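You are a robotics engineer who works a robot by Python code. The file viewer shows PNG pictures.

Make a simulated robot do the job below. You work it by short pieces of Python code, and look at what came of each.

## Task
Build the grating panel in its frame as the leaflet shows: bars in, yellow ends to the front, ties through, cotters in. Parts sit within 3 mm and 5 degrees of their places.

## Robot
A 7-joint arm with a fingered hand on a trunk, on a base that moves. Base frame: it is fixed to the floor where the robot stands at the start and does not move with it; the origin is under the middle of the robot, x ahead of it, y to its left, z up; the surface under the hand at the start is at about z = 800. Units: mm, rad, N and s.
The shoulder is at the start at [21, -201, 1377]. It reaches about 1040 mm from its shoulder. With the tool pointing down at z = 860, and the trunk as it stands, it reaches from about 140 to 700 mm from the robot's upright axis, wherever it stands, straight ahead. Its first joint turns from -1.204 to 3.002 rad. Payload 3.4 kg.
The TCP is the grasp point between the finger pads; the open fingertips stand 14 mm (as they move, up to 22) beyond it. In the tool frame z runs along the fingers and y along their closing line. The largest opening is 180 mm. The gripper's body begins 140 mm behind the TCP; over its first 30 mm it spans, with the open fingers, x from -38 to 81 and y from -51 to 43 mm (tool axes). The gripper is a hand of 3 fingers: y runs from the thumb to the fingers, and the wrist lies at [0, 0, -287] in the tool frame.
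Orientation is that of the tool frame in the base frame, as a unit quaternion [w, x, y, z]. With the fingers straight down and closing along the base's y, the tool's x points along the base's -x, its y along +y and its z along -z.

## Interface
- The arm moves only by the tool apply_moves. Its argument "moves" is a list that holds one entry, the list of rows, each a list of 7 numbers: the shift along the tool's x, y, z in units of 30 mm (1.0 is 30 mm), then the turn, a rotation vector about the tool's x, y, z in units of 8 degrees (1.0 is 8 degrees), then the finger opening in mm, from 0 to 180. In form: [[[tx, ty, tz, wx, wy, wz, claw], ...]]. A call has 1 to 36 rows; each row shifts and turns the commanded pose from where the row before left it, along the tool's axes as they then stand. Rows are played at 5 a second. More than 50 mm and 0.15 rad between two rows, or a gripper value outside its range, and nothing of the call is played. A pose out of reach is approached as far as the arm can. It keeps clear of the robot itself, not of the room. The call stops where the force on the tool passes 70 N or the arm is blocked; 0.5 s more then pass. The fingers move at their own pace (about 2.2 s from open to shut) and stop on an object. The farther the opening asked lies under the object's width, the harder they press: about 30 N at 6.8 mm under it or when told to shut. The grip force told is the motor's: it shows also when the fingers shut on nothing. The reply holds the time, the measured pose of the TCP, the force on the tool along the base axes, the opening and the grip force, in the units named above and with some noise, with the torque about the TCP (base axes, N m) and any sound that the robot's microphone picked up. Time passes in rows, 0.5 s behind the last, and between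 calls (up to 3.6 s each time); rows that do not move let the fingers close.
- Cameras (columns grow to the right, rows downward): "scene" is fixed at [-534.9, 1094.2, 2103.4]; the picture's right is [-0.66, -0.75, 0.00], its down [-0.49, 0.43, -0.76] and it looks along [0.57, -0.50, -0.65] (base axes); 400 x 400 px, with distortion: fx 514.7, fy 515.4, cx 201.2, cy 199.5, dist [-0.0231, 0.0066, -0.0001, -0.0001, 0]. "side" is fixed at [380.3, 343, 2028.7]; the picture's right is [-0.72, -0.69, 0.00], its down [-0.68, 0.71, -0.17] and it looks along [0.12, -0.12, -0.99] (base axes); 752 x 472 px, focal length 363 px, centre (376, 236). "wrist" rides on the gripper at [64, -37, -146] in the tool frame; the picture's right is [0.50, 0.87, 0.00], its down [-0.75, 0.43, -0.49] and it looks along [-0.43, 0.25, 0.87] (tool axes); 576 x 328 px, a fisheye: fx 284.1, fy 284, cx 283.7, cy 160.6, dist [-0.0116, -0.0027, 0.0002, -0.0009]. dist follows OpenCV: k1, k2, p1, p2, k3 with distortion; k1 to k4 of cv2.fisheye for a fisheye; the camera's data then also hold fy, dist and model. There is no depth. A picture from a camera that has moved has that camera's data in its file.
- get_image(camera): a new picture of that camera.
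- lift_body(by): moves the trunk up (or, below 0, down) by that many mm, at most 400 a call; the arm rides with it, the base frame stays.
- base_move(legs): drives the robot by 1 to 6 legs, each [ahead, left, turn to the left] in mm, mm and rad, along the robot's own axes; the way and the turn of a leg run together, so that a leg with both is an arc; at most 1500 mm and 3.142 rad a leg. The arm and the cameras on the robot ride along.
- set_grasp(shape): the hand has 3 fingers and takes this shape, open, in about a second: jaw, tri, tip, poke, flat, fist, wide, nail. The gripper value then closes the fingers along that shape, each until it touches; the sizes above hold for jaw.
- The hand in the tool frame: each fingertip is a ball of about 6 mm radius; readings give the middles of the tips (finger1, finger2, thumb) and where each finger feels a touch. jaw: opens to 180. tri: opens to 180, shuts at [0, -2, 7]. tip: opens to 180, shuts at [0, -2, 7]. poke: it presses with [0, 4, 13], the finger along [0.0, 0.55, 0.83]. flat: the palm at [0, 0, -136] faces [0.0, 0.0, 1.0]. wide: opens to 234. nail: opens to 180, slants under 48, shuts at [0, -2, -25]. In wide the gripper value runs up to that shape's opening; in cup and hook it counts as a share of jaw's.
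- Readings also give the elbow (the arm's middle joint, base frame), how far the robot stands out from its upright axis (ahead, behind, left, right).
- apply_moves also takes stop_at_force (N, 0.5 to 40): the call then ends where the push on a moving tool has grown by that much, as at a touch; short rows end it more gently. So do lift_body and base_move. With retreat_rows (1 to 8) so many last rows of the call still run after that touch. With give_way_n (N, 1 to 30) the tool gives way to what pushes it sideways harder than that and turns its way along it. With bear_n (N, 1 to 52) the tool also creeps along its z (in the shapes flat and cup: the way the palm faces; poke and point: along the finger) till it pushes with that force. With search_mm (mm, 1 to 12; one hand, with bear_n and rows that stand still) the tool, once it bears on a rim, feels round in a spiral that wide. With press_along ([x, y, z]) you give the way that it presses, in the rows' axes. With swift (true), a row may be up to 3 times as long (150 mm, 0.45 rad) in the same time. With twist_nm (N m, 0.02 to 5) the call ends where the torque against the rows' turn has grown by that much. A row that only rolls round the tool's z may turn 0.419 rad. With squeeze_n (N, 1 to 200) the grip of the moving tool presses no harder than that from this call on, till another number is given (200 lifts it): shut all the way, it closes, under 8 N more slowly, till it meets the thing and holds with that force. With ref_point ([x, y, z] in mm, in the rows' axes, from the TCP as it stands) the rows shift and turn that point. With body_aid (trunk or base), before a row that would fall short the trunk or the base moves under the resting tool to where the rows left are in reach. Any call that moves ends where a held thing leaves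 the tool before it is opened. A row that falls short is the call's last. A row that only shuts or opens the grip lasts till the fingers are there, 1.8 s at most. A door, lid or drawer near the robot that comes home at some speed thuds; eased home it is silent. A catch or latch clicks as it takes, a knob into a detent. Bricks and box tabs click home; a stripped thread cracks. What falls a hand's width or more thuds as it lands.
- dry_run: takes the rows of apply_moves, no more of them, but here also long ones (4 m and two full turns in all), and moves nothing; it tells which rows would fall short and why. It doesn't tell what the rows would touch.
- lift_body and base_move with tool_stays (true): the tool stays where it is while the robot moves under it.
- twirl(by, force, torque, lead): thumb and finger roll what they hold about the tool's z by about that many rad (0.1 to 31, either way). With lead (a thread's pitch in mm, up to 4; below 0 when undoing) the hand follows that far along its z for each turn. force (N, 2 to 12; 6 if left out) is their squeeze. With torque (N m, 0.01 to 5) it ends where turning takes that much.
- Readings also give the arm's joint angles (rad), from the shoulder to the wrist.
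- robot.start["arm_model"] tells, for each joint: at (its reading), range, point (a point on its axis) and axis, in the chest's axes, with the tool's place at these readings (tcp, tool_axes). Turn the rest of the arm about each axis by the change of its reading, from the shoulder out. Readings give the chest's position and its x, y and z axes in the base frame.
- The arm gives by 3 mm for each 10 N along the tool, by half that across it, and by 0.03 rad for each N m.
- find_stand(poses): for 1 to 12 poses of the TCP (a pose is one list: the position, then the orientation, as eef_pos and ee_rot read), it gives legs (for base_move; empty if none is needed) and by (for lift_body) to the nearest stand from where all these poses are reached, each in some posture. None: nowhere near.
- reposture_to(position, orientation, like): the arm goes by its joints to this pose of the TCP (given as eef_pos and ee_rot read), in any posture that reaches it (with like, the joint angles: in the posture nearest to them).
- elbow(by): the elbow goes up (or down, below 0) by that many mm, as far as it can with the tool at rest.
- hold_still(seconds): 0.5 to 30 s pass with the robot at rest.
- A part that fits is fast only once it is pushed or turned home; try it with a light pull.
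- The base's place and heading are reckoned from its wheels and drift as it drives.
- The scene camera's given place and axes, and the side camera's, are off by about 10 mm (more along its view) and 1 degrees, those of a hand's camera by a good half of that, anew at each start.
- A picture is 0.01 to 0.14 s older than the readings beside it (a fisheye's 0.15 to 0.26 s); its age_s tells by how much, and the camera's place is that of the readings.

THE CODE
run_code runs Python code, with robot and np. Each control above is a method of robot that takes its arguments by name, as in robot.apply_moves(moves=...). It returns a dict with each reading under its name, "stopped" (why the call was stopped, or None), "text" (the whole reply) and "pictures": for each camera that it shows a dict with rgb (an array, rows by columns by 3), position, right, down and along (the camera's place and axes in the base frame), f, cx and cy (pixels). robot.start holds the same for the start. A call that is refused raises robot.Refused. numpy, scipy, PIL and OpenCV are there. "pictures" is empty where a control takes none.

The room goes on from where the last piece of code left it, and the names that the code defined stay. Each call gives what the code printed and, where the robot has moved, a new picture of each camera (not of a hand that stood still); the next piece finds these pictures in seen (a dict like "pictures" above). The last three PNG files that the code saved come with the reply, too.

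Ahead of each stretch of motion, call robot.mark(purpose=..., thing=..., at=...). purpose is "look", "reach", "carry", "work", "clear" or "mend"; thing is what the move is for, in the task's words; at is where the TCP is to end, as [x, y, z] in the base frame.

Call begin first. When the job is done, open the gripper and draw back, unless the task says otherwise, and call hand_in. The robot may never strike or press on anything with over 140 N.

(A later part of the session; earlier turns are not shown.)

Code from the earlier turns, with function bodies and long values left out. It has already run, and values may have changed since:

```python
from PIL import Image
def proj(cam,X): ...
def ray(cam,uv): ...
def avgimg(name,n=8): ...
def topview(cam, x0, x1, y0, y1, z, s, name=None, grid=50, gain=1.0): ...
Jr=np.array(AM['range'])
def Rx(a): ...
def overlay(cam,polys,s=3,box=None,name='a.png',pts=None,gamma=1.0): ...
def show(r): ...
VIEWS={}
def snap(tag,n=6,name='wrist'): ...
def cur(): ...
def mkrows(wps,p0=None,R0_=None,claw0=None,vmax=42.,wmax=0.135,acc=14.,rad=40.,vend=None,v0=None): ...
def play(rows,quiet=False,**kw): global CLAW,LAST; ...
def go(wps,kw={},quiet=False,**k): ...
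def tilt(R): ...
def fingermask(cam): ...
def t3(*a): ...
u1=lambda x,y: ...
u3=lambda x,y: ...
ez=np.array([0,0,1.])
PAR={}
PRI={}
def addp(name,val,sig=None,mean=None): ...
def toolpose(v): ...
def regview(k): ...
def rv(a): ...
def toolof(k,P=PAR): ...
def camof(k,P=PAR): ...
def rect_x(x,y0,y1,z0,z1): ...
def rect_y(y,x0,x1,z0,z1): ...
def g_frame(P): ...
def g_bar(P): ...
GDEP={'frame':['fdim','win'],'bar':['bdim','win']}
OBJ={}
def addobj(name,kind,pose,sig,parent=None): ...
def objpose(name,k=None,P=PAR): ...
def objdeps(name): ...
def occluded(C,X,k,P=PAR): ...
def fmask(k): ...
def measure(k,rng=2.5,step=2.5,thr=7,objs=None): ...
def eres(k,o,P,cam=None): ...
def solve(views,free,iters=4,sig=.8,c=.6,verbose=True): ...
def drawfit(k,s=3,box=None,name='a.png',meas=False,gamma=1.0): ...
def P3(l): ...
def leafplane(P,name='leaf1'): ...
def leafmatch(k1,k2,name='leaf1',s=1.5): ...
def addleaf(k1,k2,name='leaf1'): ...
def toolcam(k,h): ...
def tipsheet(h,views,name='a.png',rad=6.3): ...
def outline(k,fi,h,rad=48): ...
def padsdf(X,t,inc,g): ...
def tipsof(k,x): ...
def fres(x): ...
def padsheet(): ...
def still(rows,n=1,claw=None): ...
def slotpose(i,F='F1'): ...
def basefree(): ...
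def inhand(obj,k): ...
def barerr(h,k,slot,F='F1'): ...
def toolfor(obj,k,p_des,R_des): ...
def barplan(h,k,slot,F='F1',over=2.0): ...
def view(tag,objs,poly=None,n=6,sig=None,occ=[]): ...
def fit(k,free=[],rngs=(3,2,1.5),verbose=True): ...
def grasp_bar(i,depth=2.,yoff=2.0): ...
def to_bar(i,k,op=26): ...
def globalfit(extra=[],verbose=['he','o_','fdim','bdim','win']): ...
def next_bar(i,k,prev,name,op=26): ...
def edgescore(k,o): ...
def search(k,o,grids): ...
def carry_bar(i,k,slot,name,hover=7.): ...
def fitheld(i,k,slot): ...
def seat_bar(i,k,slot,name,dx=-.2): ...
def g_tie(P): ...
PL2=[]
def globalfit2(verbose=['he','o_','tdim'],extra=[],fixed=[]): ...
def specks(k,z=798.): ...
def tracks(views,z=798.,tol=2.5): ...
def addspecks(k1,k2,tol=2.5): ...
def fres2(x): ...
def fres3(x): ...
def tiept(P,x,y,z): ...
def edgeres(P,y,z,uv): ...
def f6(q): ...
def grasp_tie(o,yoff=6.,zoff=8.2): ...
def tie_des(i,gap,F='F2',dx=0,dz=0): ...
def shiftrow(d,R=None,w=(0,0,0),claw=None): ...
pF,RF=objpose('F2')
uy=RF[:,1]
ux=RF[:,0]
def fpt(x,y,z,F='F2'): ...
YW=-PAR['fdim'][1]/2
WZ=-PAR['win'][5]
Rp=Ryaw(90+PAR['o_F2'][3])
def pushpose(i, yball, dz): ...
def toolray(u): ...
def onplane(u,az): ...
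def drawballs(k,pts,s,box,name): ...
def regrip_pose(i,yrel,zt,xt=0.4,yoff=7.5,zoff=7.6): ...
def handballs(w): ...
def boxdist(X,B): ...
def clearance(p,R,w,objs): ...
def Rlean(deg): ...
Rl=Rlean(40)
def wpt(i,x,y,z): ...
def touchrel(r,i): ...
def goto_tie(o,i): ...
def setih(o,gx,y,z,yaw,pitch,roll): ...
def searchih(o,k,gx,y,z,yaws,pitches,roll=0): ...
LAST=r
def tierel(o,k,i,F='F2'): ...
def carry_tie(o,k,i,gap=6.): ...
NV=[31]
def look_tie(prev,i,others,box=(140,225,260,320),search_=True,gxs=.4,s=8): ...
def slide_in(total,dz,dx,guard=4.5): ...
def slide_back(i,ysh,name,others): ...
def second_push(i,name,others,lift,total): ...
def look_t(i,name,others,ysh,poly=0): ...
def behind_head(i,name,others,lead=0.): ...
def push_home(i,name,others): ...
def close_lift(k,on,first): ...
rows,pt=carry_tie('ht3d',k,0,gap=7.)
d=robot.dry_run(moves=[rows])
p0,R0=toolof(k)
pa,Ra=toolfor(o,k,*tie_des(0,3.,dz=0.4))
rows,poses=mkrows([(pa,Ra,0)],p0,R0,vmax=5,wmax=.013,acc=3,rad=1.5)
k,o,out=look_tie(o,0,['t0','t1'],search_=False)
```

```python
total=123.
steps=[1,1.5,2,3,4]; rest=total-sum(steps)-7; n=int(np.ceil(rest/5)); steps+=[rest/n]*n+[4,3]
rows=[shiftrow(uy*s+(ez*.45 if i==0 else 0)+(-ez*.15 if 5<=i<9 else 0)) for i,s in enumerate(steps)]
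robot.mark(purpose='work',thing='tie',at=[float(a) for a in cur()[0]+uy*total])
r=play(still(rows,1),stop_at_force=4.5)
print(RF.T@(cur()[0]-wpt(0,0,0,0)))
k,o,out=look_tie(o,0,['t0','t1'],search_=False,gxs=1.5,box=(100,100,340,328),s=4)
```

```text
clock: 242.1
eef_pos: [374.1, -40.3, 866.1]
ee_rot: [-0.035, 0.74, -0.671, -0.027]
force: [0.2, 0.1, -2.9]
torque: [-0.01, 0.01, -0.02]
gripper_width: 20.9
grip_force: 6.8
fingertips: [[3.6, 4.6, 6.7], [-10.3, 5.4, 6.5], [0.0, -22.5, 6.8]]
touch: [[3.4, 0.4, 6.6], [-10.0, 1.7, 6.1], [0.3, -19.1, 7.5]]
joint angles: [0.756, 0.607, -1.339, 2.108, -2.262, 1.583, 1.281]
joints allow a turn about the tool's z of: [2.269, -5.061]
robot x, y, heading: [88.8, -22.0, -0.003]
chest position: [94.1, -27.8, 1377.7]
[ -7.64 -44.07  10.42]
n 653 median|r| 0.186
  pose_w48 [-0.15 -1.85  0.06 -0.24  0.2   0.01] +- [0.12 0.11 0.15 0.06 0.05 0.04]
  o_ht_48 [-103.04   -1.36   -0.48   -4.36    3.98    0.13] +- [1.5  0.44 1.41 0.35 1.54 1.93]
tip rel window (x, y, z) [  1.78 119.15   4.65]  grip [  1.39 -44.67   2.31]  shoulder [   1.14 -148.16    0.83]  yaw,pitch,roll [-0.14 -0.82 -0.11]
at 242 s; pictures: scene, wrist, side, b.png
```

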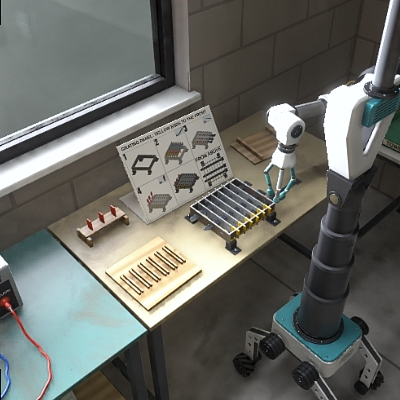

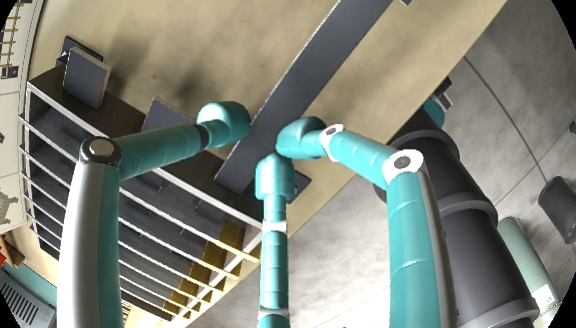

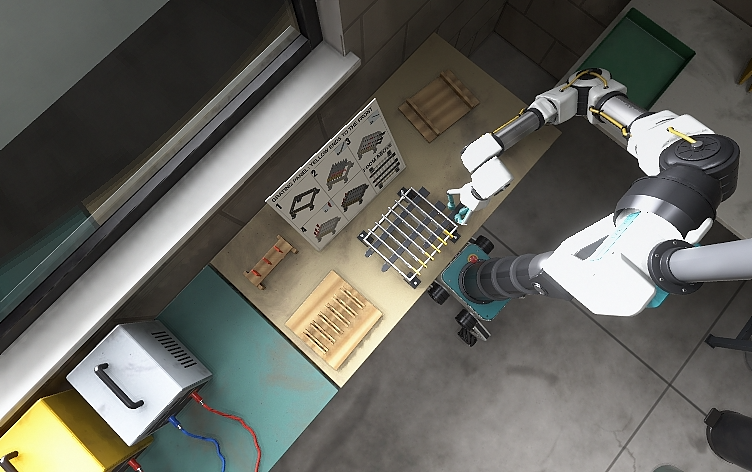

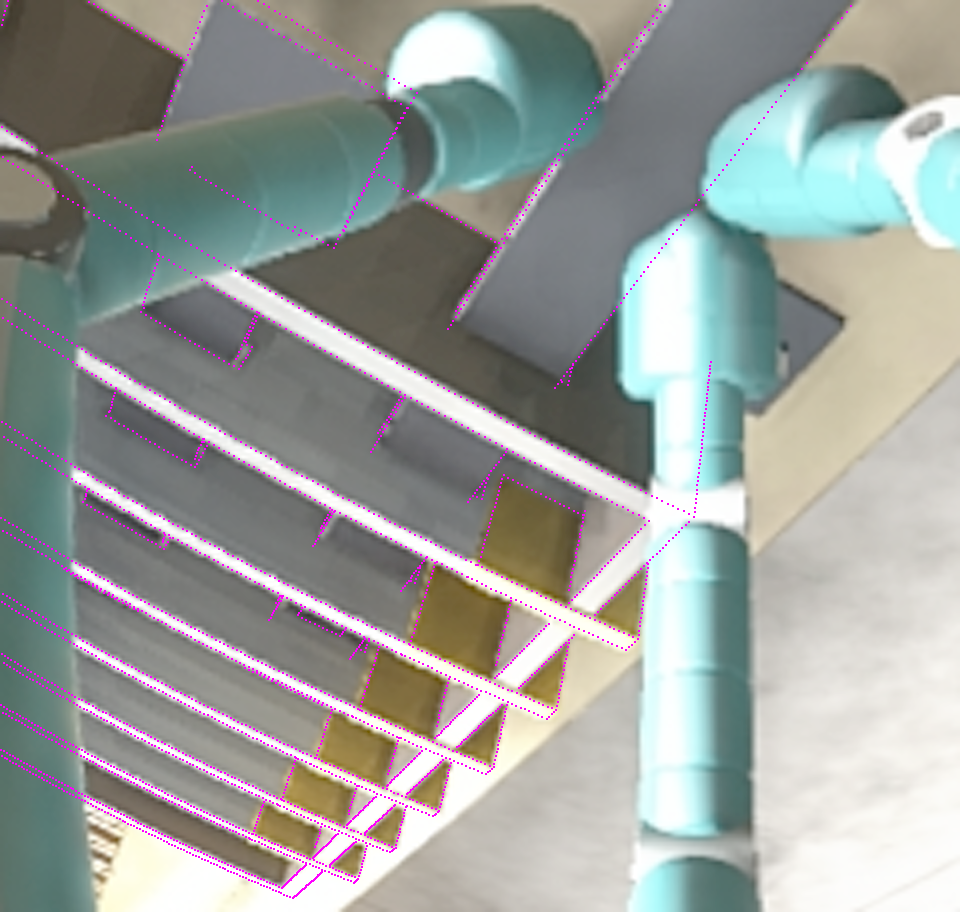

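```python
def slide_back(i,ysh,name,others):
    p0,R0=cur(); pg=regrip_pose(i,ysh+38,-2.0,xt=0.5,yoff=7.,zoff=8.3)
    rows,poses=mkrows([(p0+ux*1.5-uy*12,None,44),(pg,Rp,44)],p0-ez*1,R0,42,vmax=24,acc=10,rad=6)
    rows=[[0,0,0,0,0,0,41]]+rows
    robot.mark(purpose='reach',thing='tie',at=[float(a) for a in pg])
    r=play(still(rows,2)); print(RF.T@(cur()[0]-wpt(i,0,0,0)))
    addobj(name,'tie',[PAR['win'][i]+.3,YW+ysh,WZ-2.6,90,-.75,0],[1,3,.8,.5,.3,1.5],'F2')
    k='w%d'%NV[0]; NV[0]+=1
    view(k,['F2']+PL2+others+[name],poly=36)
    search(k,name,{1:np.arange(-5,5.1,1),0:np.arange(-2,2.1,1)})
    fit(k,['o_'+name],rngs=(3,2,1.5)); tierel(name,k,i); ih=inhand(name,k); print('in hand',ih.round(2))
    drawfit(k,s=2,name='b.png',gamma=.7); return k,ih
k,ih=slide_back(0,-147.3,'t2',['t0','t1'])
```

```text
clock: 244.6
eef_pos: [377.0, -106.6, 861.5]
ee_rot: [0.0, 0.717, -0.697, -0.001]
force: [-0.2, -0.6, -0.2]
mean force: [-0.26, -0.17, 0.41]
torque: [0.01, 0.02, 0.0]
gripper_width: 43.6
grip_force: 0.0
fingertips: [[24.7, 14.3, 7.0], [-24.0, 12.9, 6.8], [-0.3, -28.3, 6.8]]
joint angles: [0.754, 0.726, -1.325, 2.138, -2.244, 1.609, 1.286]
joints allow a turn about the tool's z of: [2.269, -4.887]
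robot x, y, heading: [88.8, -22.0, -0.003]
chest position: [93.7, -28.0, 1377.7]
[  -6.3  -110.41    5.81]
search (np.float64(1294.3786085249853), array([ -59.98, -266.42,  -20.34,   90.  ,   -0.75,    0.  ])) median 520.2854813163055
n 509 median|r| 0.149
  pose_w49 [-1.19  1.31  0.8  -0.05  0.17 -0.05] +- [0.21 0.18 0.24 0.08 0.06 0.07]
  o_t2 [ -60.59 -264.73  -20.66   90.48   -0.68    0.07] +- [0.29 0.2  0.63 0.13 0.29 1.28]
tip rel window (x, y, z) [ -0.56 119.7    0.26]  grip [  0.82 -44.13  -1.69]  shoulder [   1.69 -147.62   -2.92]  yaw,pitch,roll [ 0.48 -0.68  0.07]
in hand [-38.82  -9.07  -9.62   0.24  -0.59  -0.25]
at 245 s; pictures: scene, wrist, side, b.png
```

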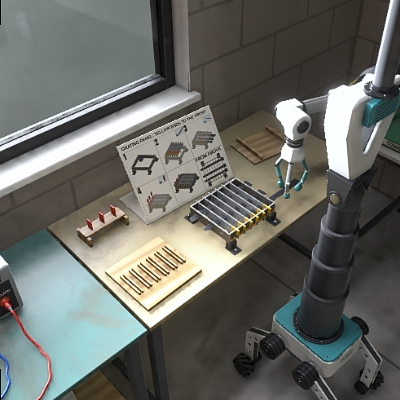

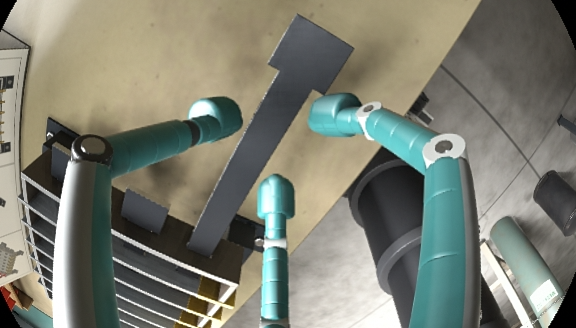

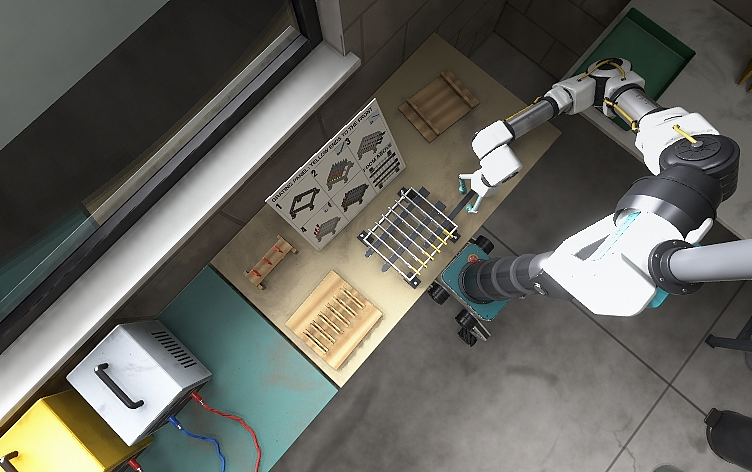

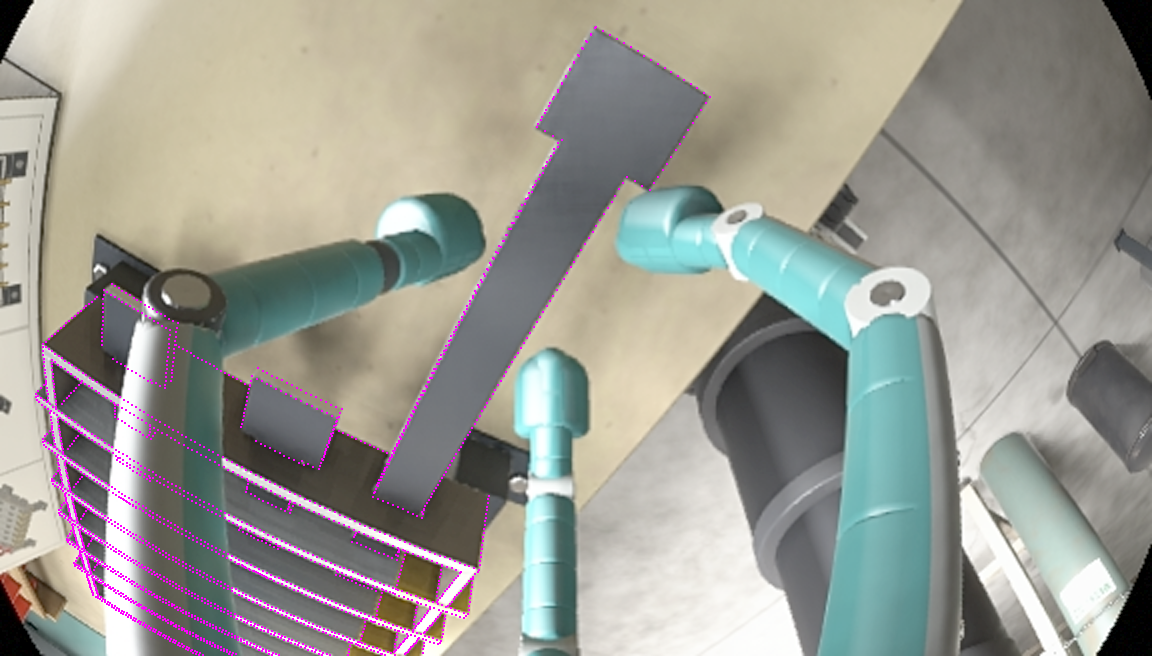

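```python
total=66.; lift=1.6
robot.mark(purpose='work',thing='tie',at=[float(a) for a in cur()[0]+uy*total])
r=play([shiftrow(-ez*1.2,claw=36)]+[[0,0,0,0,0,0,0]]*3,squeeze_n=6)
if r.get('touch') and r['touch'][2] is not None and r['gripper_width']>14:
    steps=[0.5,2,3,4]; rest=total-sum(steps)-7; n=int(np.ceil(rest/5)); steps+=[rest/n]*n+[4,3]
    rows=[shiftrow(uy*s+ez*(lift*.6 if j==0 else lift*.4 if j==1 else 0)) for j,s in enumerate(steps)]
    r=play(still(rows,1),stop_at_force=7)
rel=RF.T@(cur()[0]-wpt(0,0,0,0)); print(rel)
k=look_t(0,'t2',['t0','t1'],rel[1]-39)
```

```text
clock: 246.6
eef_pos: [377.6, -106.0, 860.5]
ee_rot: [0.0, 0.717, -0.697, -0.001]
force: [-0.8, 0.0, 0.6]
mean force: [-0.64, 0.1, 0.12]
torque: [0.0, 0.03, -0.01]
gripper_width: 22.1
grip_force: 6.0
fingertips: [[5.5, 5.4, 6.2], [-4.6, 4.8, 6.1], [0.4, -24.1, 7.2]]
touch: [[2.5, 1.6, 6.2], [-4.0, 1.9, 5.8], [-0.3, -19.2, 7.0]]
joint angles: [0.752, 0.728, -1.326, 2.135, -2.246, 1.607, 1.285]
joints allow a turn about the tool's z of: [2.269, -4.887]
robot x, y, heading: [88.8, -22.0, -0.003]
chest position: [93.7, -28.1, 1377.7]
clock: 250.2
eef_pos: [373.2, -41.4, 862.5]
ee_rot: [0.002, 0.717, -0.697, -0.001]
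force: [-3.1, -1.3, -0.5]
torque: [-0.03, 0.01, -0.05]
gripper_width: 22.4
grip_force: 6.3
fingertips: [[6.3, 3.9, 6.0], [-5.4, 3.7, 6.1], [0.4, -24.1, 7.2]]
touch: [[5.2, 0.9, 5.9], [-5.2, 1.2, 5.4], [0.8, -20.9, 6.9]]
joint angles: [0.768, 0.538, -1.354, 2.061, -2.274, 1.681, 1.374]
joints allow a turn about the tool's z of: [2.094, -4.887]
robot x, y, heading: [88.8, -22.0, -0.003]
chest position: [94.2, -26.6, 1377.6]
[ -8.56 -45.14   6.82]
search (np.float64(795.7771150823844), array([ -60.59, -201.26,  -18.24,   90.48,    0.  ,    0.07])) median 556.7916590900634
n 743 median|r| 0.194
  pose_w50 [-0.69 -0.43  0.58 -0.16  0.21 -0.07] +- [0.13 0.11 0.15 0.06 0.05 0.05]
  o_t2 [ -60.41 -201.86  -17.45   90.45    0.02   -0.32] +- [0.23 0.13 0.59 0.15 0.29 1.37]
tip rel window (x, y, z) [ -0.23 182.59   0.18]  grip [ 1.06 18.75  0.25]  shoulder [  1.87 -84.74   0.29]  yaw,pitch,roll [ 0.45  0.02 -0.32]
in hand [-38.66 -10.3   -6.54   0.23  -0.15  -0.81]
at 250 s; pictures: scene, wrist, side, b.png
```

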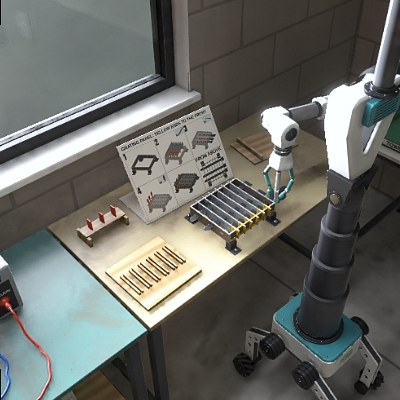

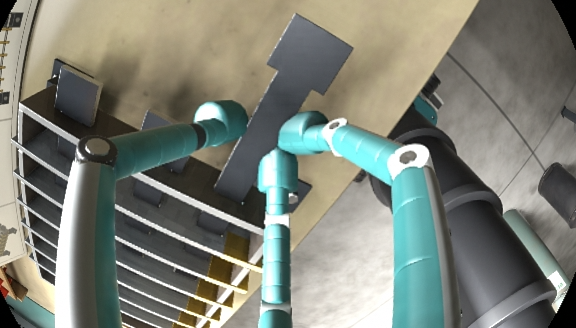

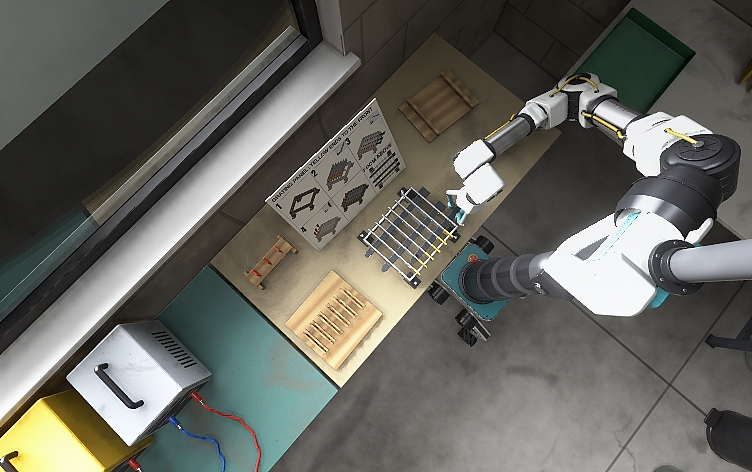

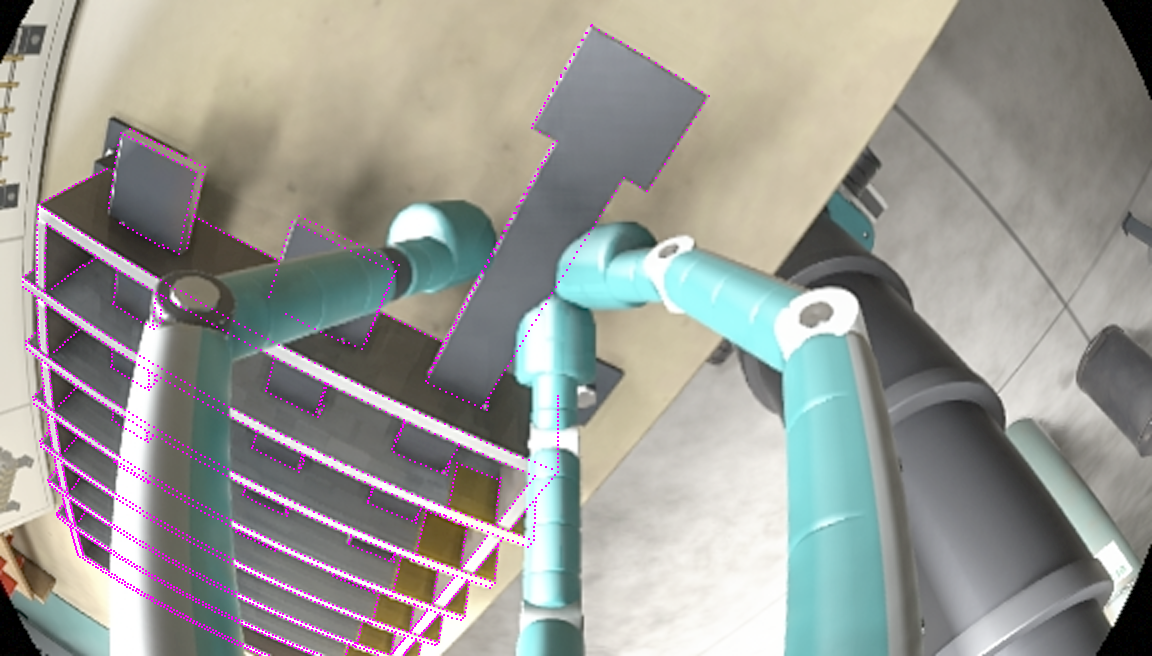

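```python
rel=behind_head(0,'t2',['t0','t1'],lead=1.)
PRI['o_t2'][0][:]=PAR['o_t2']; PRI['o_t2'][0][2]=WZ-.6; PRI['o_t2'][1][:]=[1,2,.4,.4,.2,1.5]
k='w%d'%NV[0]; NV[0]+=1
view(k,['F2']+PL2+['t0','t1','t2'],poly=0); fit(k,['o_t2'],rngs=(4,3,2,1.5)); tierel('t2',k,0); print(clearance(*toolof(k),8,['t2']))
drawfit(k,s=2,name='b.png',gamma=.7)
print(clearance(wpt(0,8.5,-46,-6.4),Rl,8,['t1','F2']))
```

```text
[ -6.8 -48.9  16.9] 42 {'t2': 5.1, 'F2': 6.1, 't0': 65.1, 't1': 15.1}
[ -4.8 -56.4  24.2] 39 {'t2': 9.5, 'F2': 17.4, 't0': 70.1, 't1': 24.8}
[ -2.1 -70.7  25.8] 30 {'t2': 7.8, 'F2': 36.3, 't0': 78.5, 't1': 37.7}
[  0.9 -89.3  26.6] 20 {'t2': 7.5, 'F2': 59.6, 't0': 90.5, 't1': 54.7}
[   3.2 -107.6   25.6] 16 {'t2': 5.8, 'F2': 80.7, 't0': 102.4, 't1': 69.4}
[   5.3 -125.1   24.7] 11 {'t2': 11.3, 'F2': 101.2, 't0': 115.4, 't1': 84.4}
[   6.8 -136.8   22.9] 8 {'t2': 16.4, 'F2': 114.6, 't0': 124.4, 't1': 95.0}
[   7.6 -142.1   13.1] 8 {'t2': 13.3, 'F2': 119.7, 't0': 127.2, 't1': 98.0}
[   8.  -144.3    1.6] 8 {'t2': 9.5, 'F2': 121.9, 't0': 128.1, 't1': 98.6}
[   8.  -143.6   -7. ] 8 {'t2': 6.9, 'F2': 121.3, 't0': 127.5, 't1': 97.5}
clock: 254.3
eef_pos: [394.2, -140.1, 847.1]
ee_rot: [-0.241, 0.672, -0.657, -0.243]
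force: [0.4, 0.4, 0.2]
torque: [0.01, 0.02, 0.01]
gripper_width: 8.6
grip_force: 0.1
fingertips: [[8.9, 6.1, 6.8], [-8.6, 5.2, 6.4], [0.2, -10.0, 7.0]]
joint angles: [0.394, 1.173, -1.175, 1.894, -1.449, 0.688, 0.244]
joints allow a turn about the tool's z of: [2.793, -3.142]
robot x, y, heading: [88.8, -22.0, -0.003]
chest position: [94.6, -29.9, 1377.9]
[  10.1  -144.31   -8.6 ]
n 95 median|r| 0.138
  pose_w51 [-0.56 -0.55 -0.9  -0.04  0.07  0.03] +- [0.4  0.54 0.33 0.13 0.1  0.12]
  o_t2 [ -59.91 -200.49  -18.13   90.42    0.02   -0.78] +- [0.4  1.53 0.33 0.26 0.19 1.12]
tip rel window (x, y, z) [  0.41 183.97  -0.49]  grip [ 1.61 20.13 -0.43]  shoulder [  2.37 -83.37  -0.4 ]  yaw,pitch,roll [ 0.42  0.02 -0.78]
{'t2': 8.8}
{'t1': 7.8, 'F2': 23.6}
at 254 s; pictures: scene, wrist, side, b.png
```

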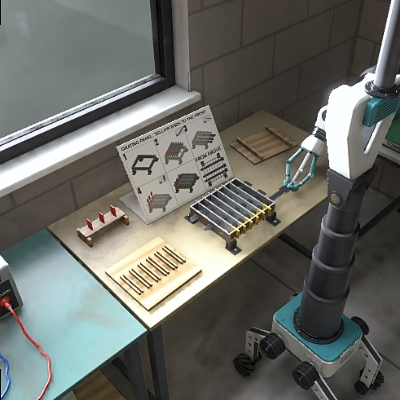

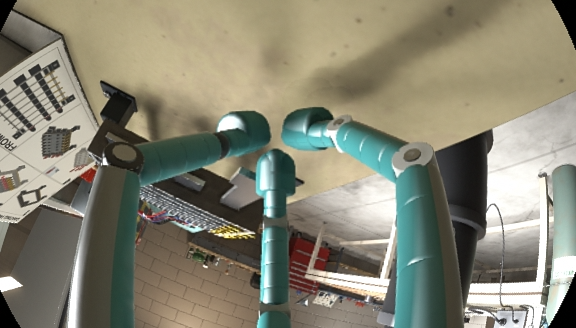

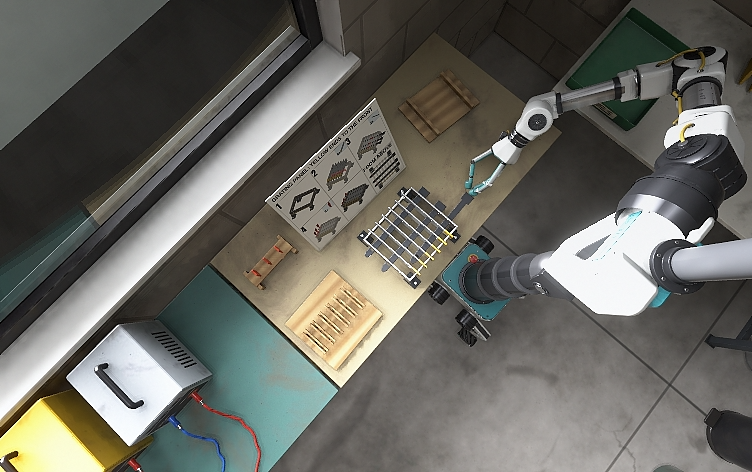

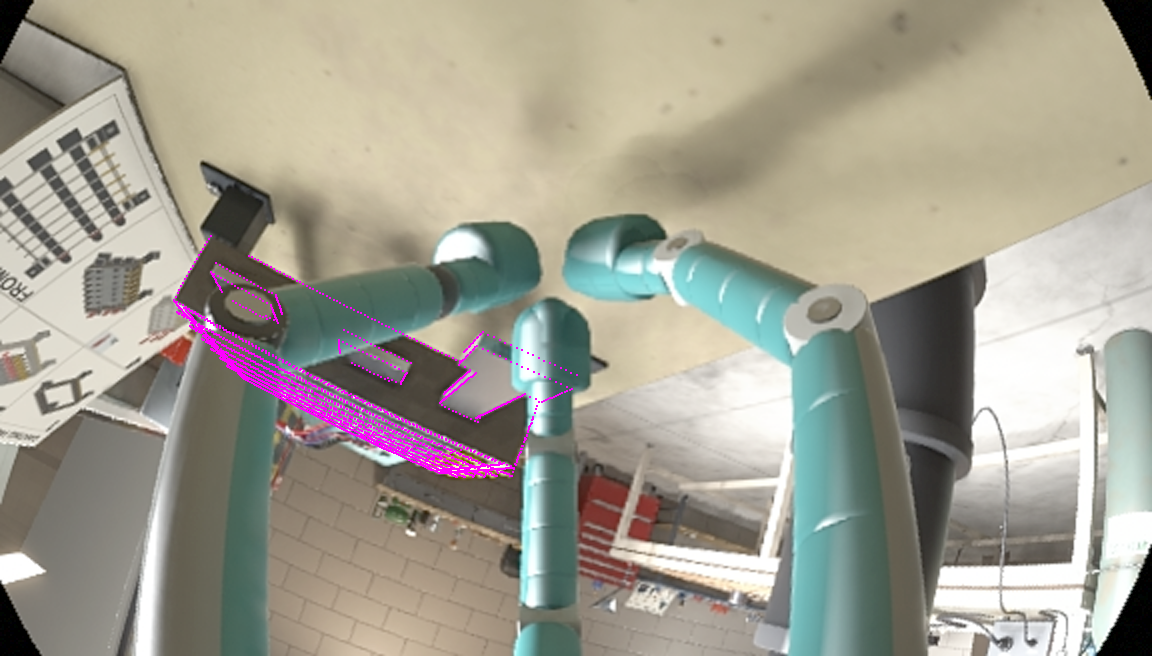

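```python
k=push_home(0,'t2',['t0','t1'])
```

```text
clock: 260.1
eef_pos: [392.2, -43.1, 850.5]
ee_rot: [-0.24, 0.673, -0.656, -0.245]
force: [-0.6, -9.7, 1.4]
mean force: [-0.79, -8.09, 1.82]
torque: [0.08, 0.04, 0.07]
gripper_width: 8.5
grip_force: 0.1
fingertips: [[8.9, 6.1, 6.8], [-4.6, 5.0, 6.0], [0.2, -10.0, 7.0]]
touch: [-, [-15.2, 7.7, 6.2], -]
joint angles: [0.506, 0.97, -1.241, 1.944, -1.761, 0.737, 0.641]
joints allow a turn about the tool's z of: [2.443, -3.665]
robot x, y, heading: [88.8, -22.1, -0.003]
chest position: [93.8, -32.2, 1376.3]
[ 10.39 -47.29  -5.19]
touch at [  2.7 -31.7  -0.1]
n 202 median|r| 0.183
  pose_w52 [-0.72 -0.42  0.43 -0.1   0.09  0.04] +- [0.19 0.22 0.18 0.1  0.08 0.1 ]
  o_t2 [ -61.1  -118.57  -18.11   90.35    0.02   -0.92] +- [0.35 1.36 0.36 0.39 0.2  1.32]
tip rel window (x, y, z) [ -0.46 265.89  -0.49]  grip [  0.55 102.05  -0.42]  shoulder [ 1.18 -1.45 -0.38]  yaw,pitch,roll [ 0.35  0.02 -0.92]
at 260 s; pictures: scene, wrist, side, b.png, c.png
```

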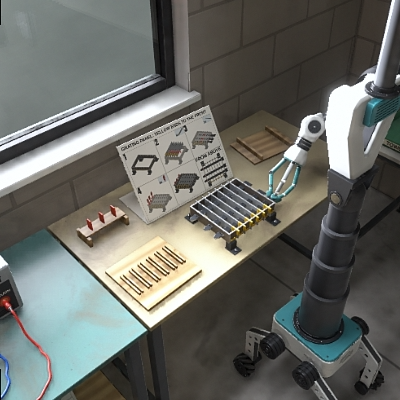

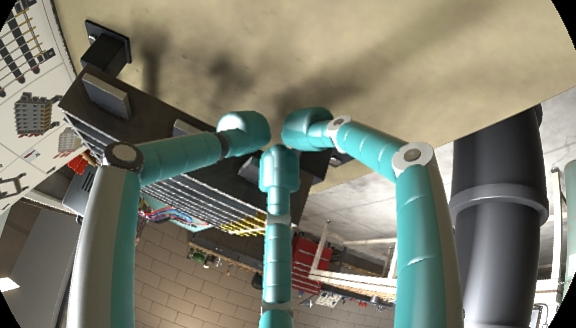

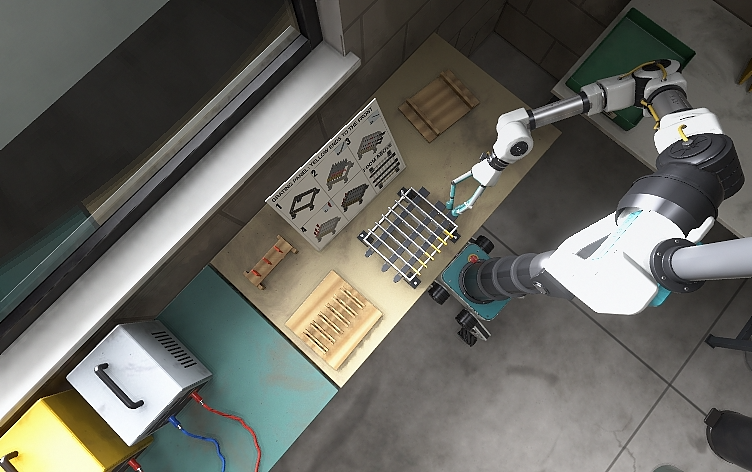

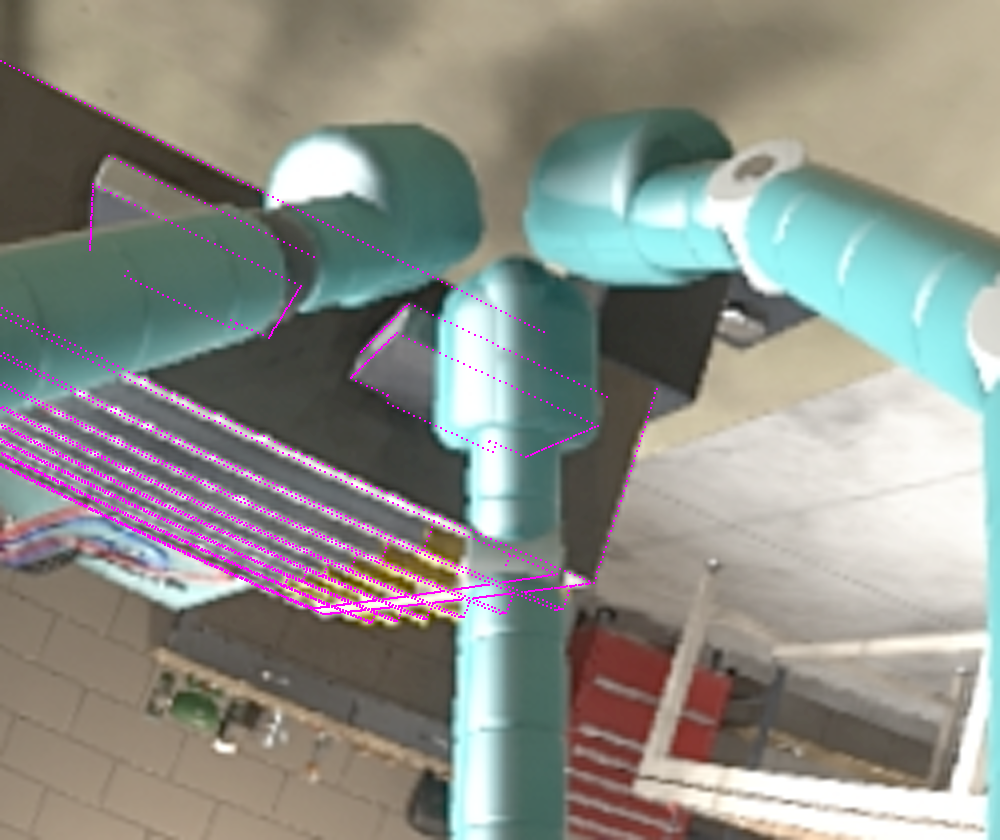

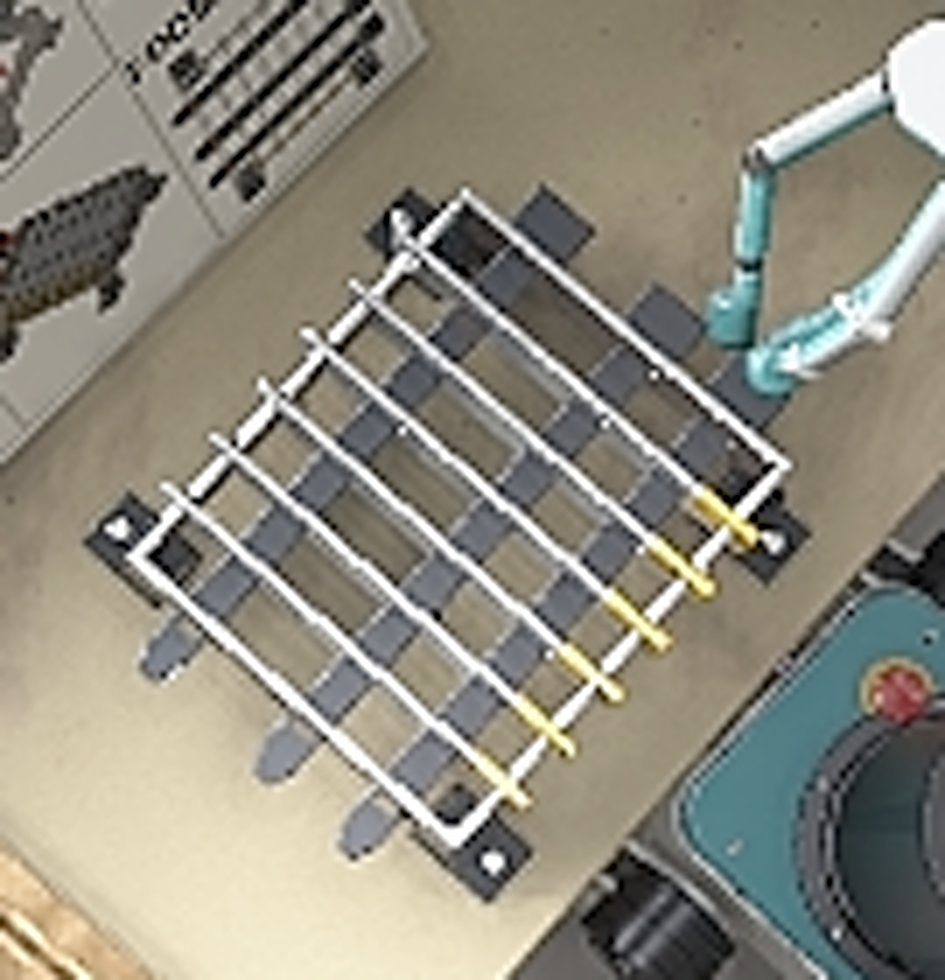

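```python
PAR['o_t2'][1]=YW; PRI['o_t2'][0][:]=PAR['o_t2']; PRI['o_t2'][1][:]=[.6,.8,.3,.2,.1,1]
ims=[]
for kk in ['v1','v2','v3','v22']:
    cam=camof(kk); u=proj(cam,np.array([[725,510,860.]]))[0]; print(kk,u.round(),cam['position'].round(),VIEWS[kk]['stand'])
    x0=int(np.clip(u[0]-55,0,576-110)); y0=int(np.clip(u[1]-45,0,328-90))
    ims.append(overlay(cam,[],7,(x0,y0,x0+110,y0+90),None,gamma=.8))
Image.fromarray(np.vstack([np.hstack(ims[:2]),np.hstack(ims[2:])])).save('a.png')
sd=avgimg('side',10); sc=avgimg('scene',10)
Image.fromarray(np.hstack([overlay(sd,[],10,(235,225,310,300),None,gamma=.8),overlay(sc,[],10,(65,185,140,260),None,gamma=.8)])).save('b.png')
```

```text
v1 [387. 289.] [ 396.   68. 1191.] 1
v2 [314. 313.] [ 362.  222. 1124.] 1
v3 [234. 333.] [ 366.  362. 1039.] 1
v22 [ 94. 318.] [359. 545. 982.] 1
at 260 s; pictures: a.png, b.png
```

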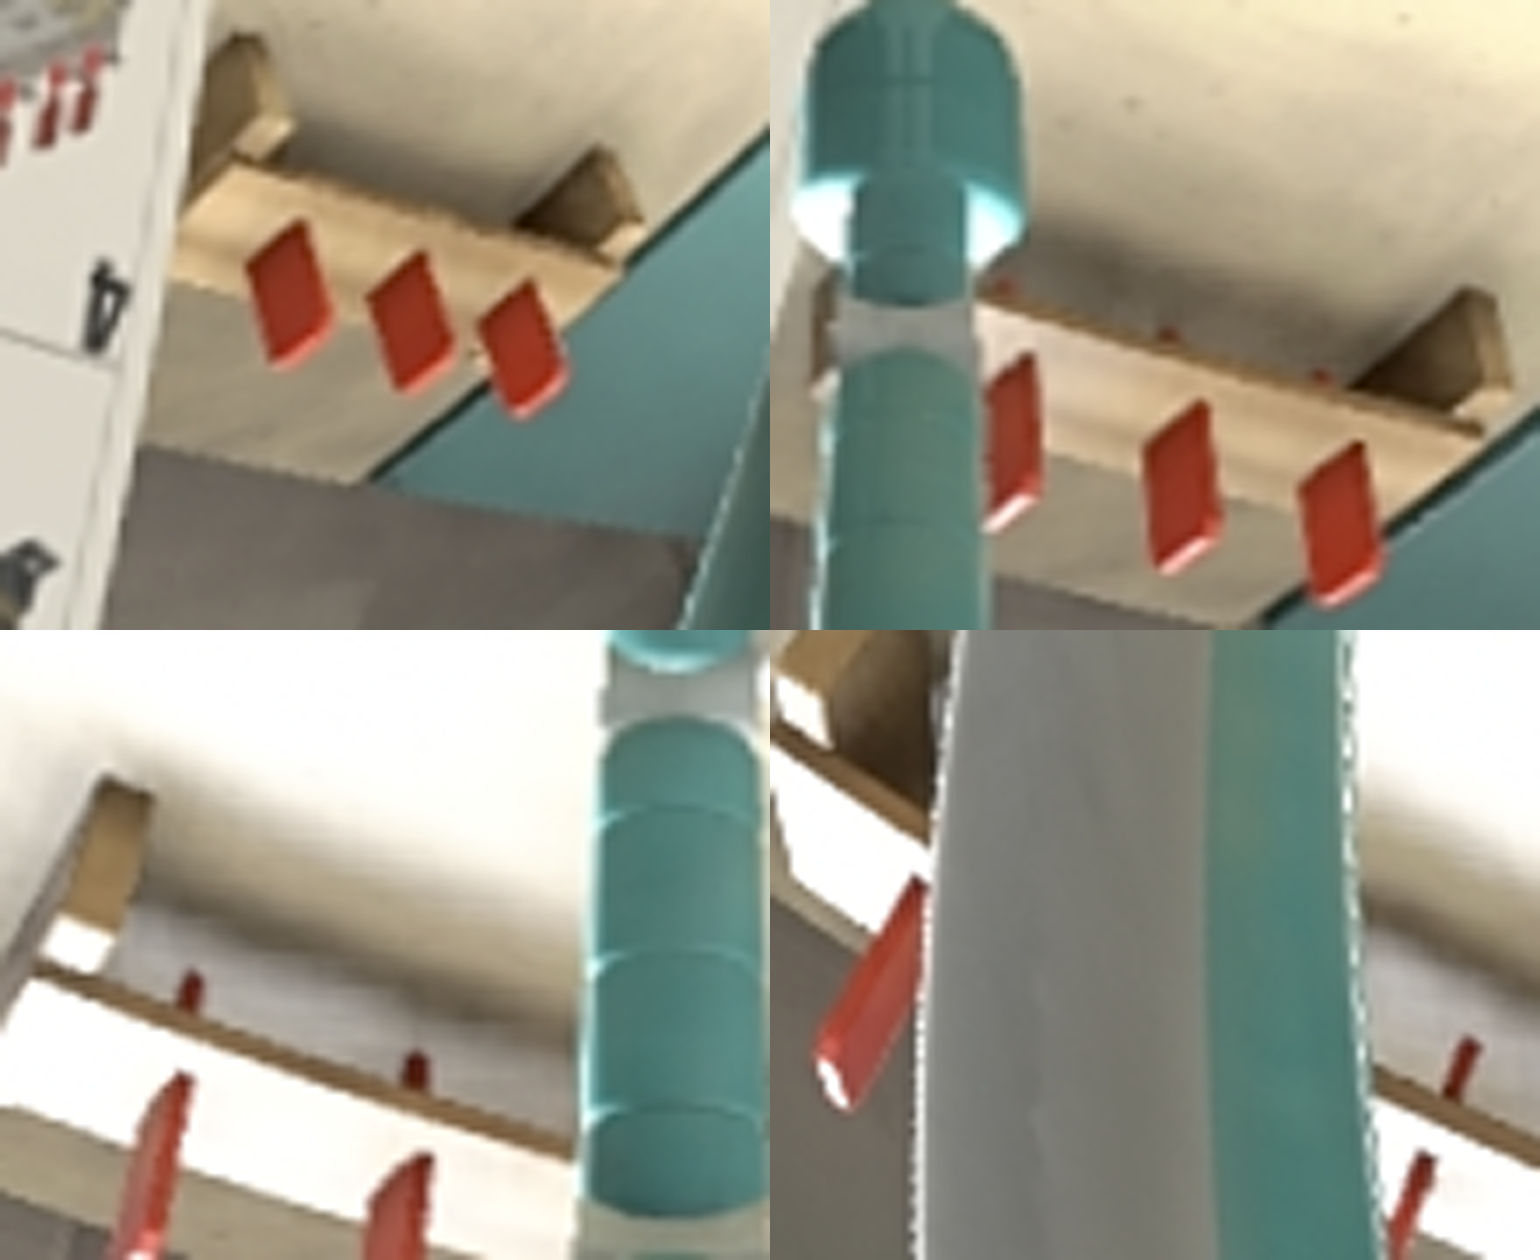

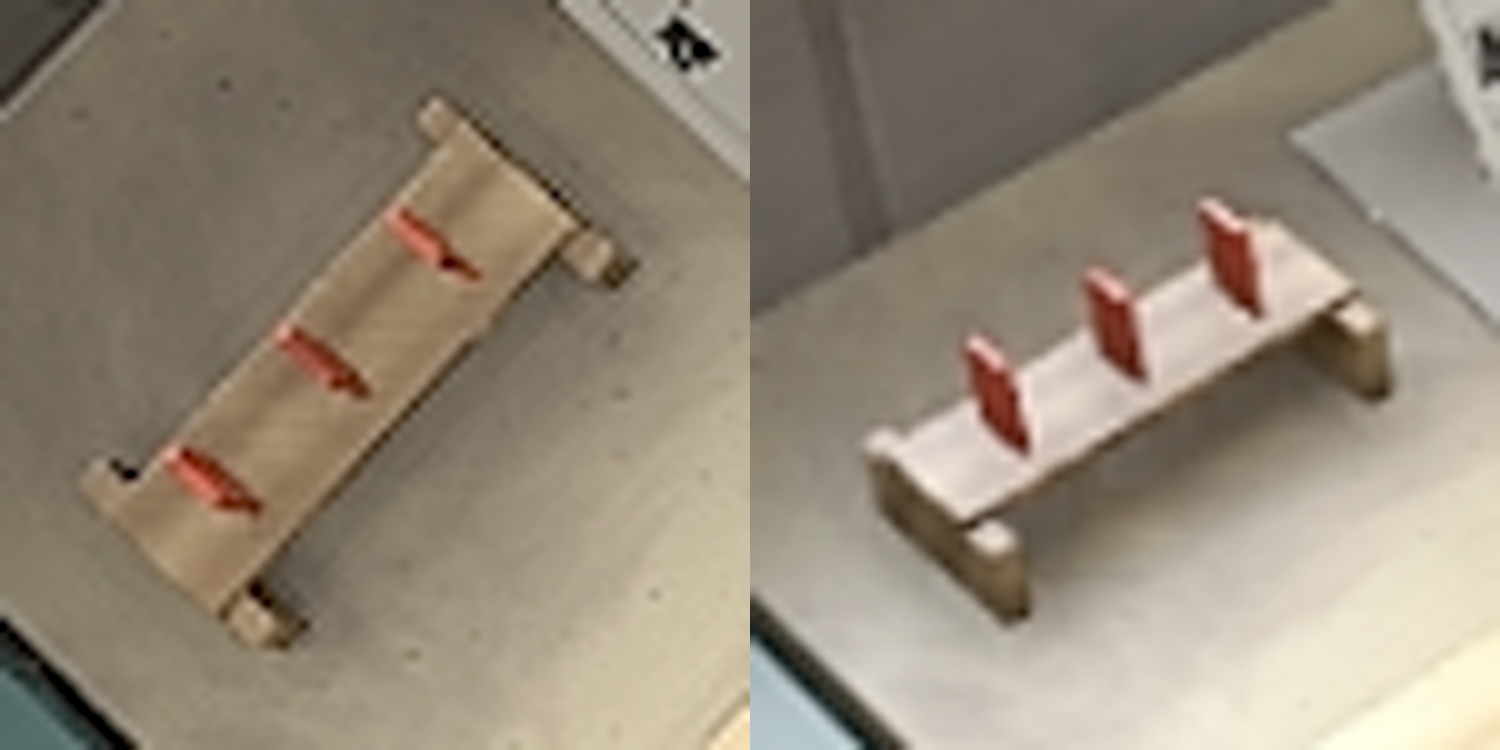

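```python
print(GDEP)
def z2u(p,x0,y0,ox,oy,s=7): return np.array([(p[0]-ox+.5)/s-.5+x0,(p[1]-oy+.5)/s-.5+y0])
P1=[[(303,220),(247,262),(275,368),(332,320)],[(423,252),(367,297),(400,394),(455,350)],[(530,280),(477,322),(515,417),(568,372)]]
P2=[[(1033,352),None,(990,530),(1040,485)],[(1205,400),(1143,445),(1158,573),(1220,530)],[(1360,442),(1298,490),(1322,607),(1384,560)]]
def tri2(obs):
    A=np.zeros((3,3));b=np.zeros(3)
    for cam,u in obs:
        d=np.asarray(ray(cam,u)).ravel(); d=d/np.linalg.norm(d); M=np.eye(3)-np.outer(d,d); A+=M; b+=M@cam['position']
    return np.linalg.solve(A,b)
c1,c2,c3=camof('v1'),camof('v2'),camof('v3')
for a,b in zip(P1,P2):
    print([tri2([(c1,z2u(p,332,238,0,0)),(c2,z2u(q,259,238,770,0))]).round(1) if q else None for p,q in zip(a,b)])
for p,q in [((1003,280),(190,972)),((1167,328),(415,1052)),((1033,352),(185,1072)),((1205,400),(425,1155))]:
    print(tri2([(c2,z2u(p,259,238,770,0)),(c3,z2u(q,179,238,0,630))]).round(1))
print({o:PAR['o_'+o].round(2) for o in OBJ if OBJ[o][0]=='frame'})
```

```text
{'frame': ['fdim', 'win'], 'bar': ['bdim', 'win'], 'tie': ['tdim']}
[array([701.1, 456.7, 836.1]), None, array([730.3, 462.1, 871.2]), array([701.4, 457.3, 874.5])]
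[array([699.7, 508.7, 834.8]), array([723.8, 506.3, 836. ]), array([722.4, 506.6, 876.1]), array([700.1, 509.3, 873.9])]
[array([698.3, 560.2, 834.3]), array([720. , 555.2, 838.2]), array([719.1, 557.4, 876.9]), array([696.8, 560.4, 873.4])]
[701.9 448.9 814.6]
[699.6 498.3 814.3]
[690.1 449.  844.7]
[686.9 497.8 845.6]
{'F1': array([438.98, 121.99, 873.32,   1.9 ,  -0.03,  -0.04]), 'F2': array([440.19, 122.49, 873.41,   1.35,  -0.02,  -0.01])}
at 260 s; pictures: none, as the robot has not moved
```

```python
sd=avgimg('side',8); sc=avgimg('scene',8)
topview(sd,200,950,-150,750,798,1.3,'a.png',50)
Image.fromarray(overlay(sc,[],3,(0,0,400,400),None,gamma=.8)).save('b.png')
Image.fromarray(overlay(sd,[],3,(130,0,480,400),None,gamma=.8)).save('c.png')
print(Jr, LAST['joint angles'])
```

```text
[[-1.15  2.97]
 [-0.4   2.57]
 [-2.57  2.57]
 [ 0.03  2.51]
 [-2.86  2.86]
 [-2.01  2.01]
 [-3.    3.  ]] [0.506, 0.97, -1.241, 1.944, -1.761, 0.737, 0.641]
at 260 s; pictures: a.png, b.png, c.png
```

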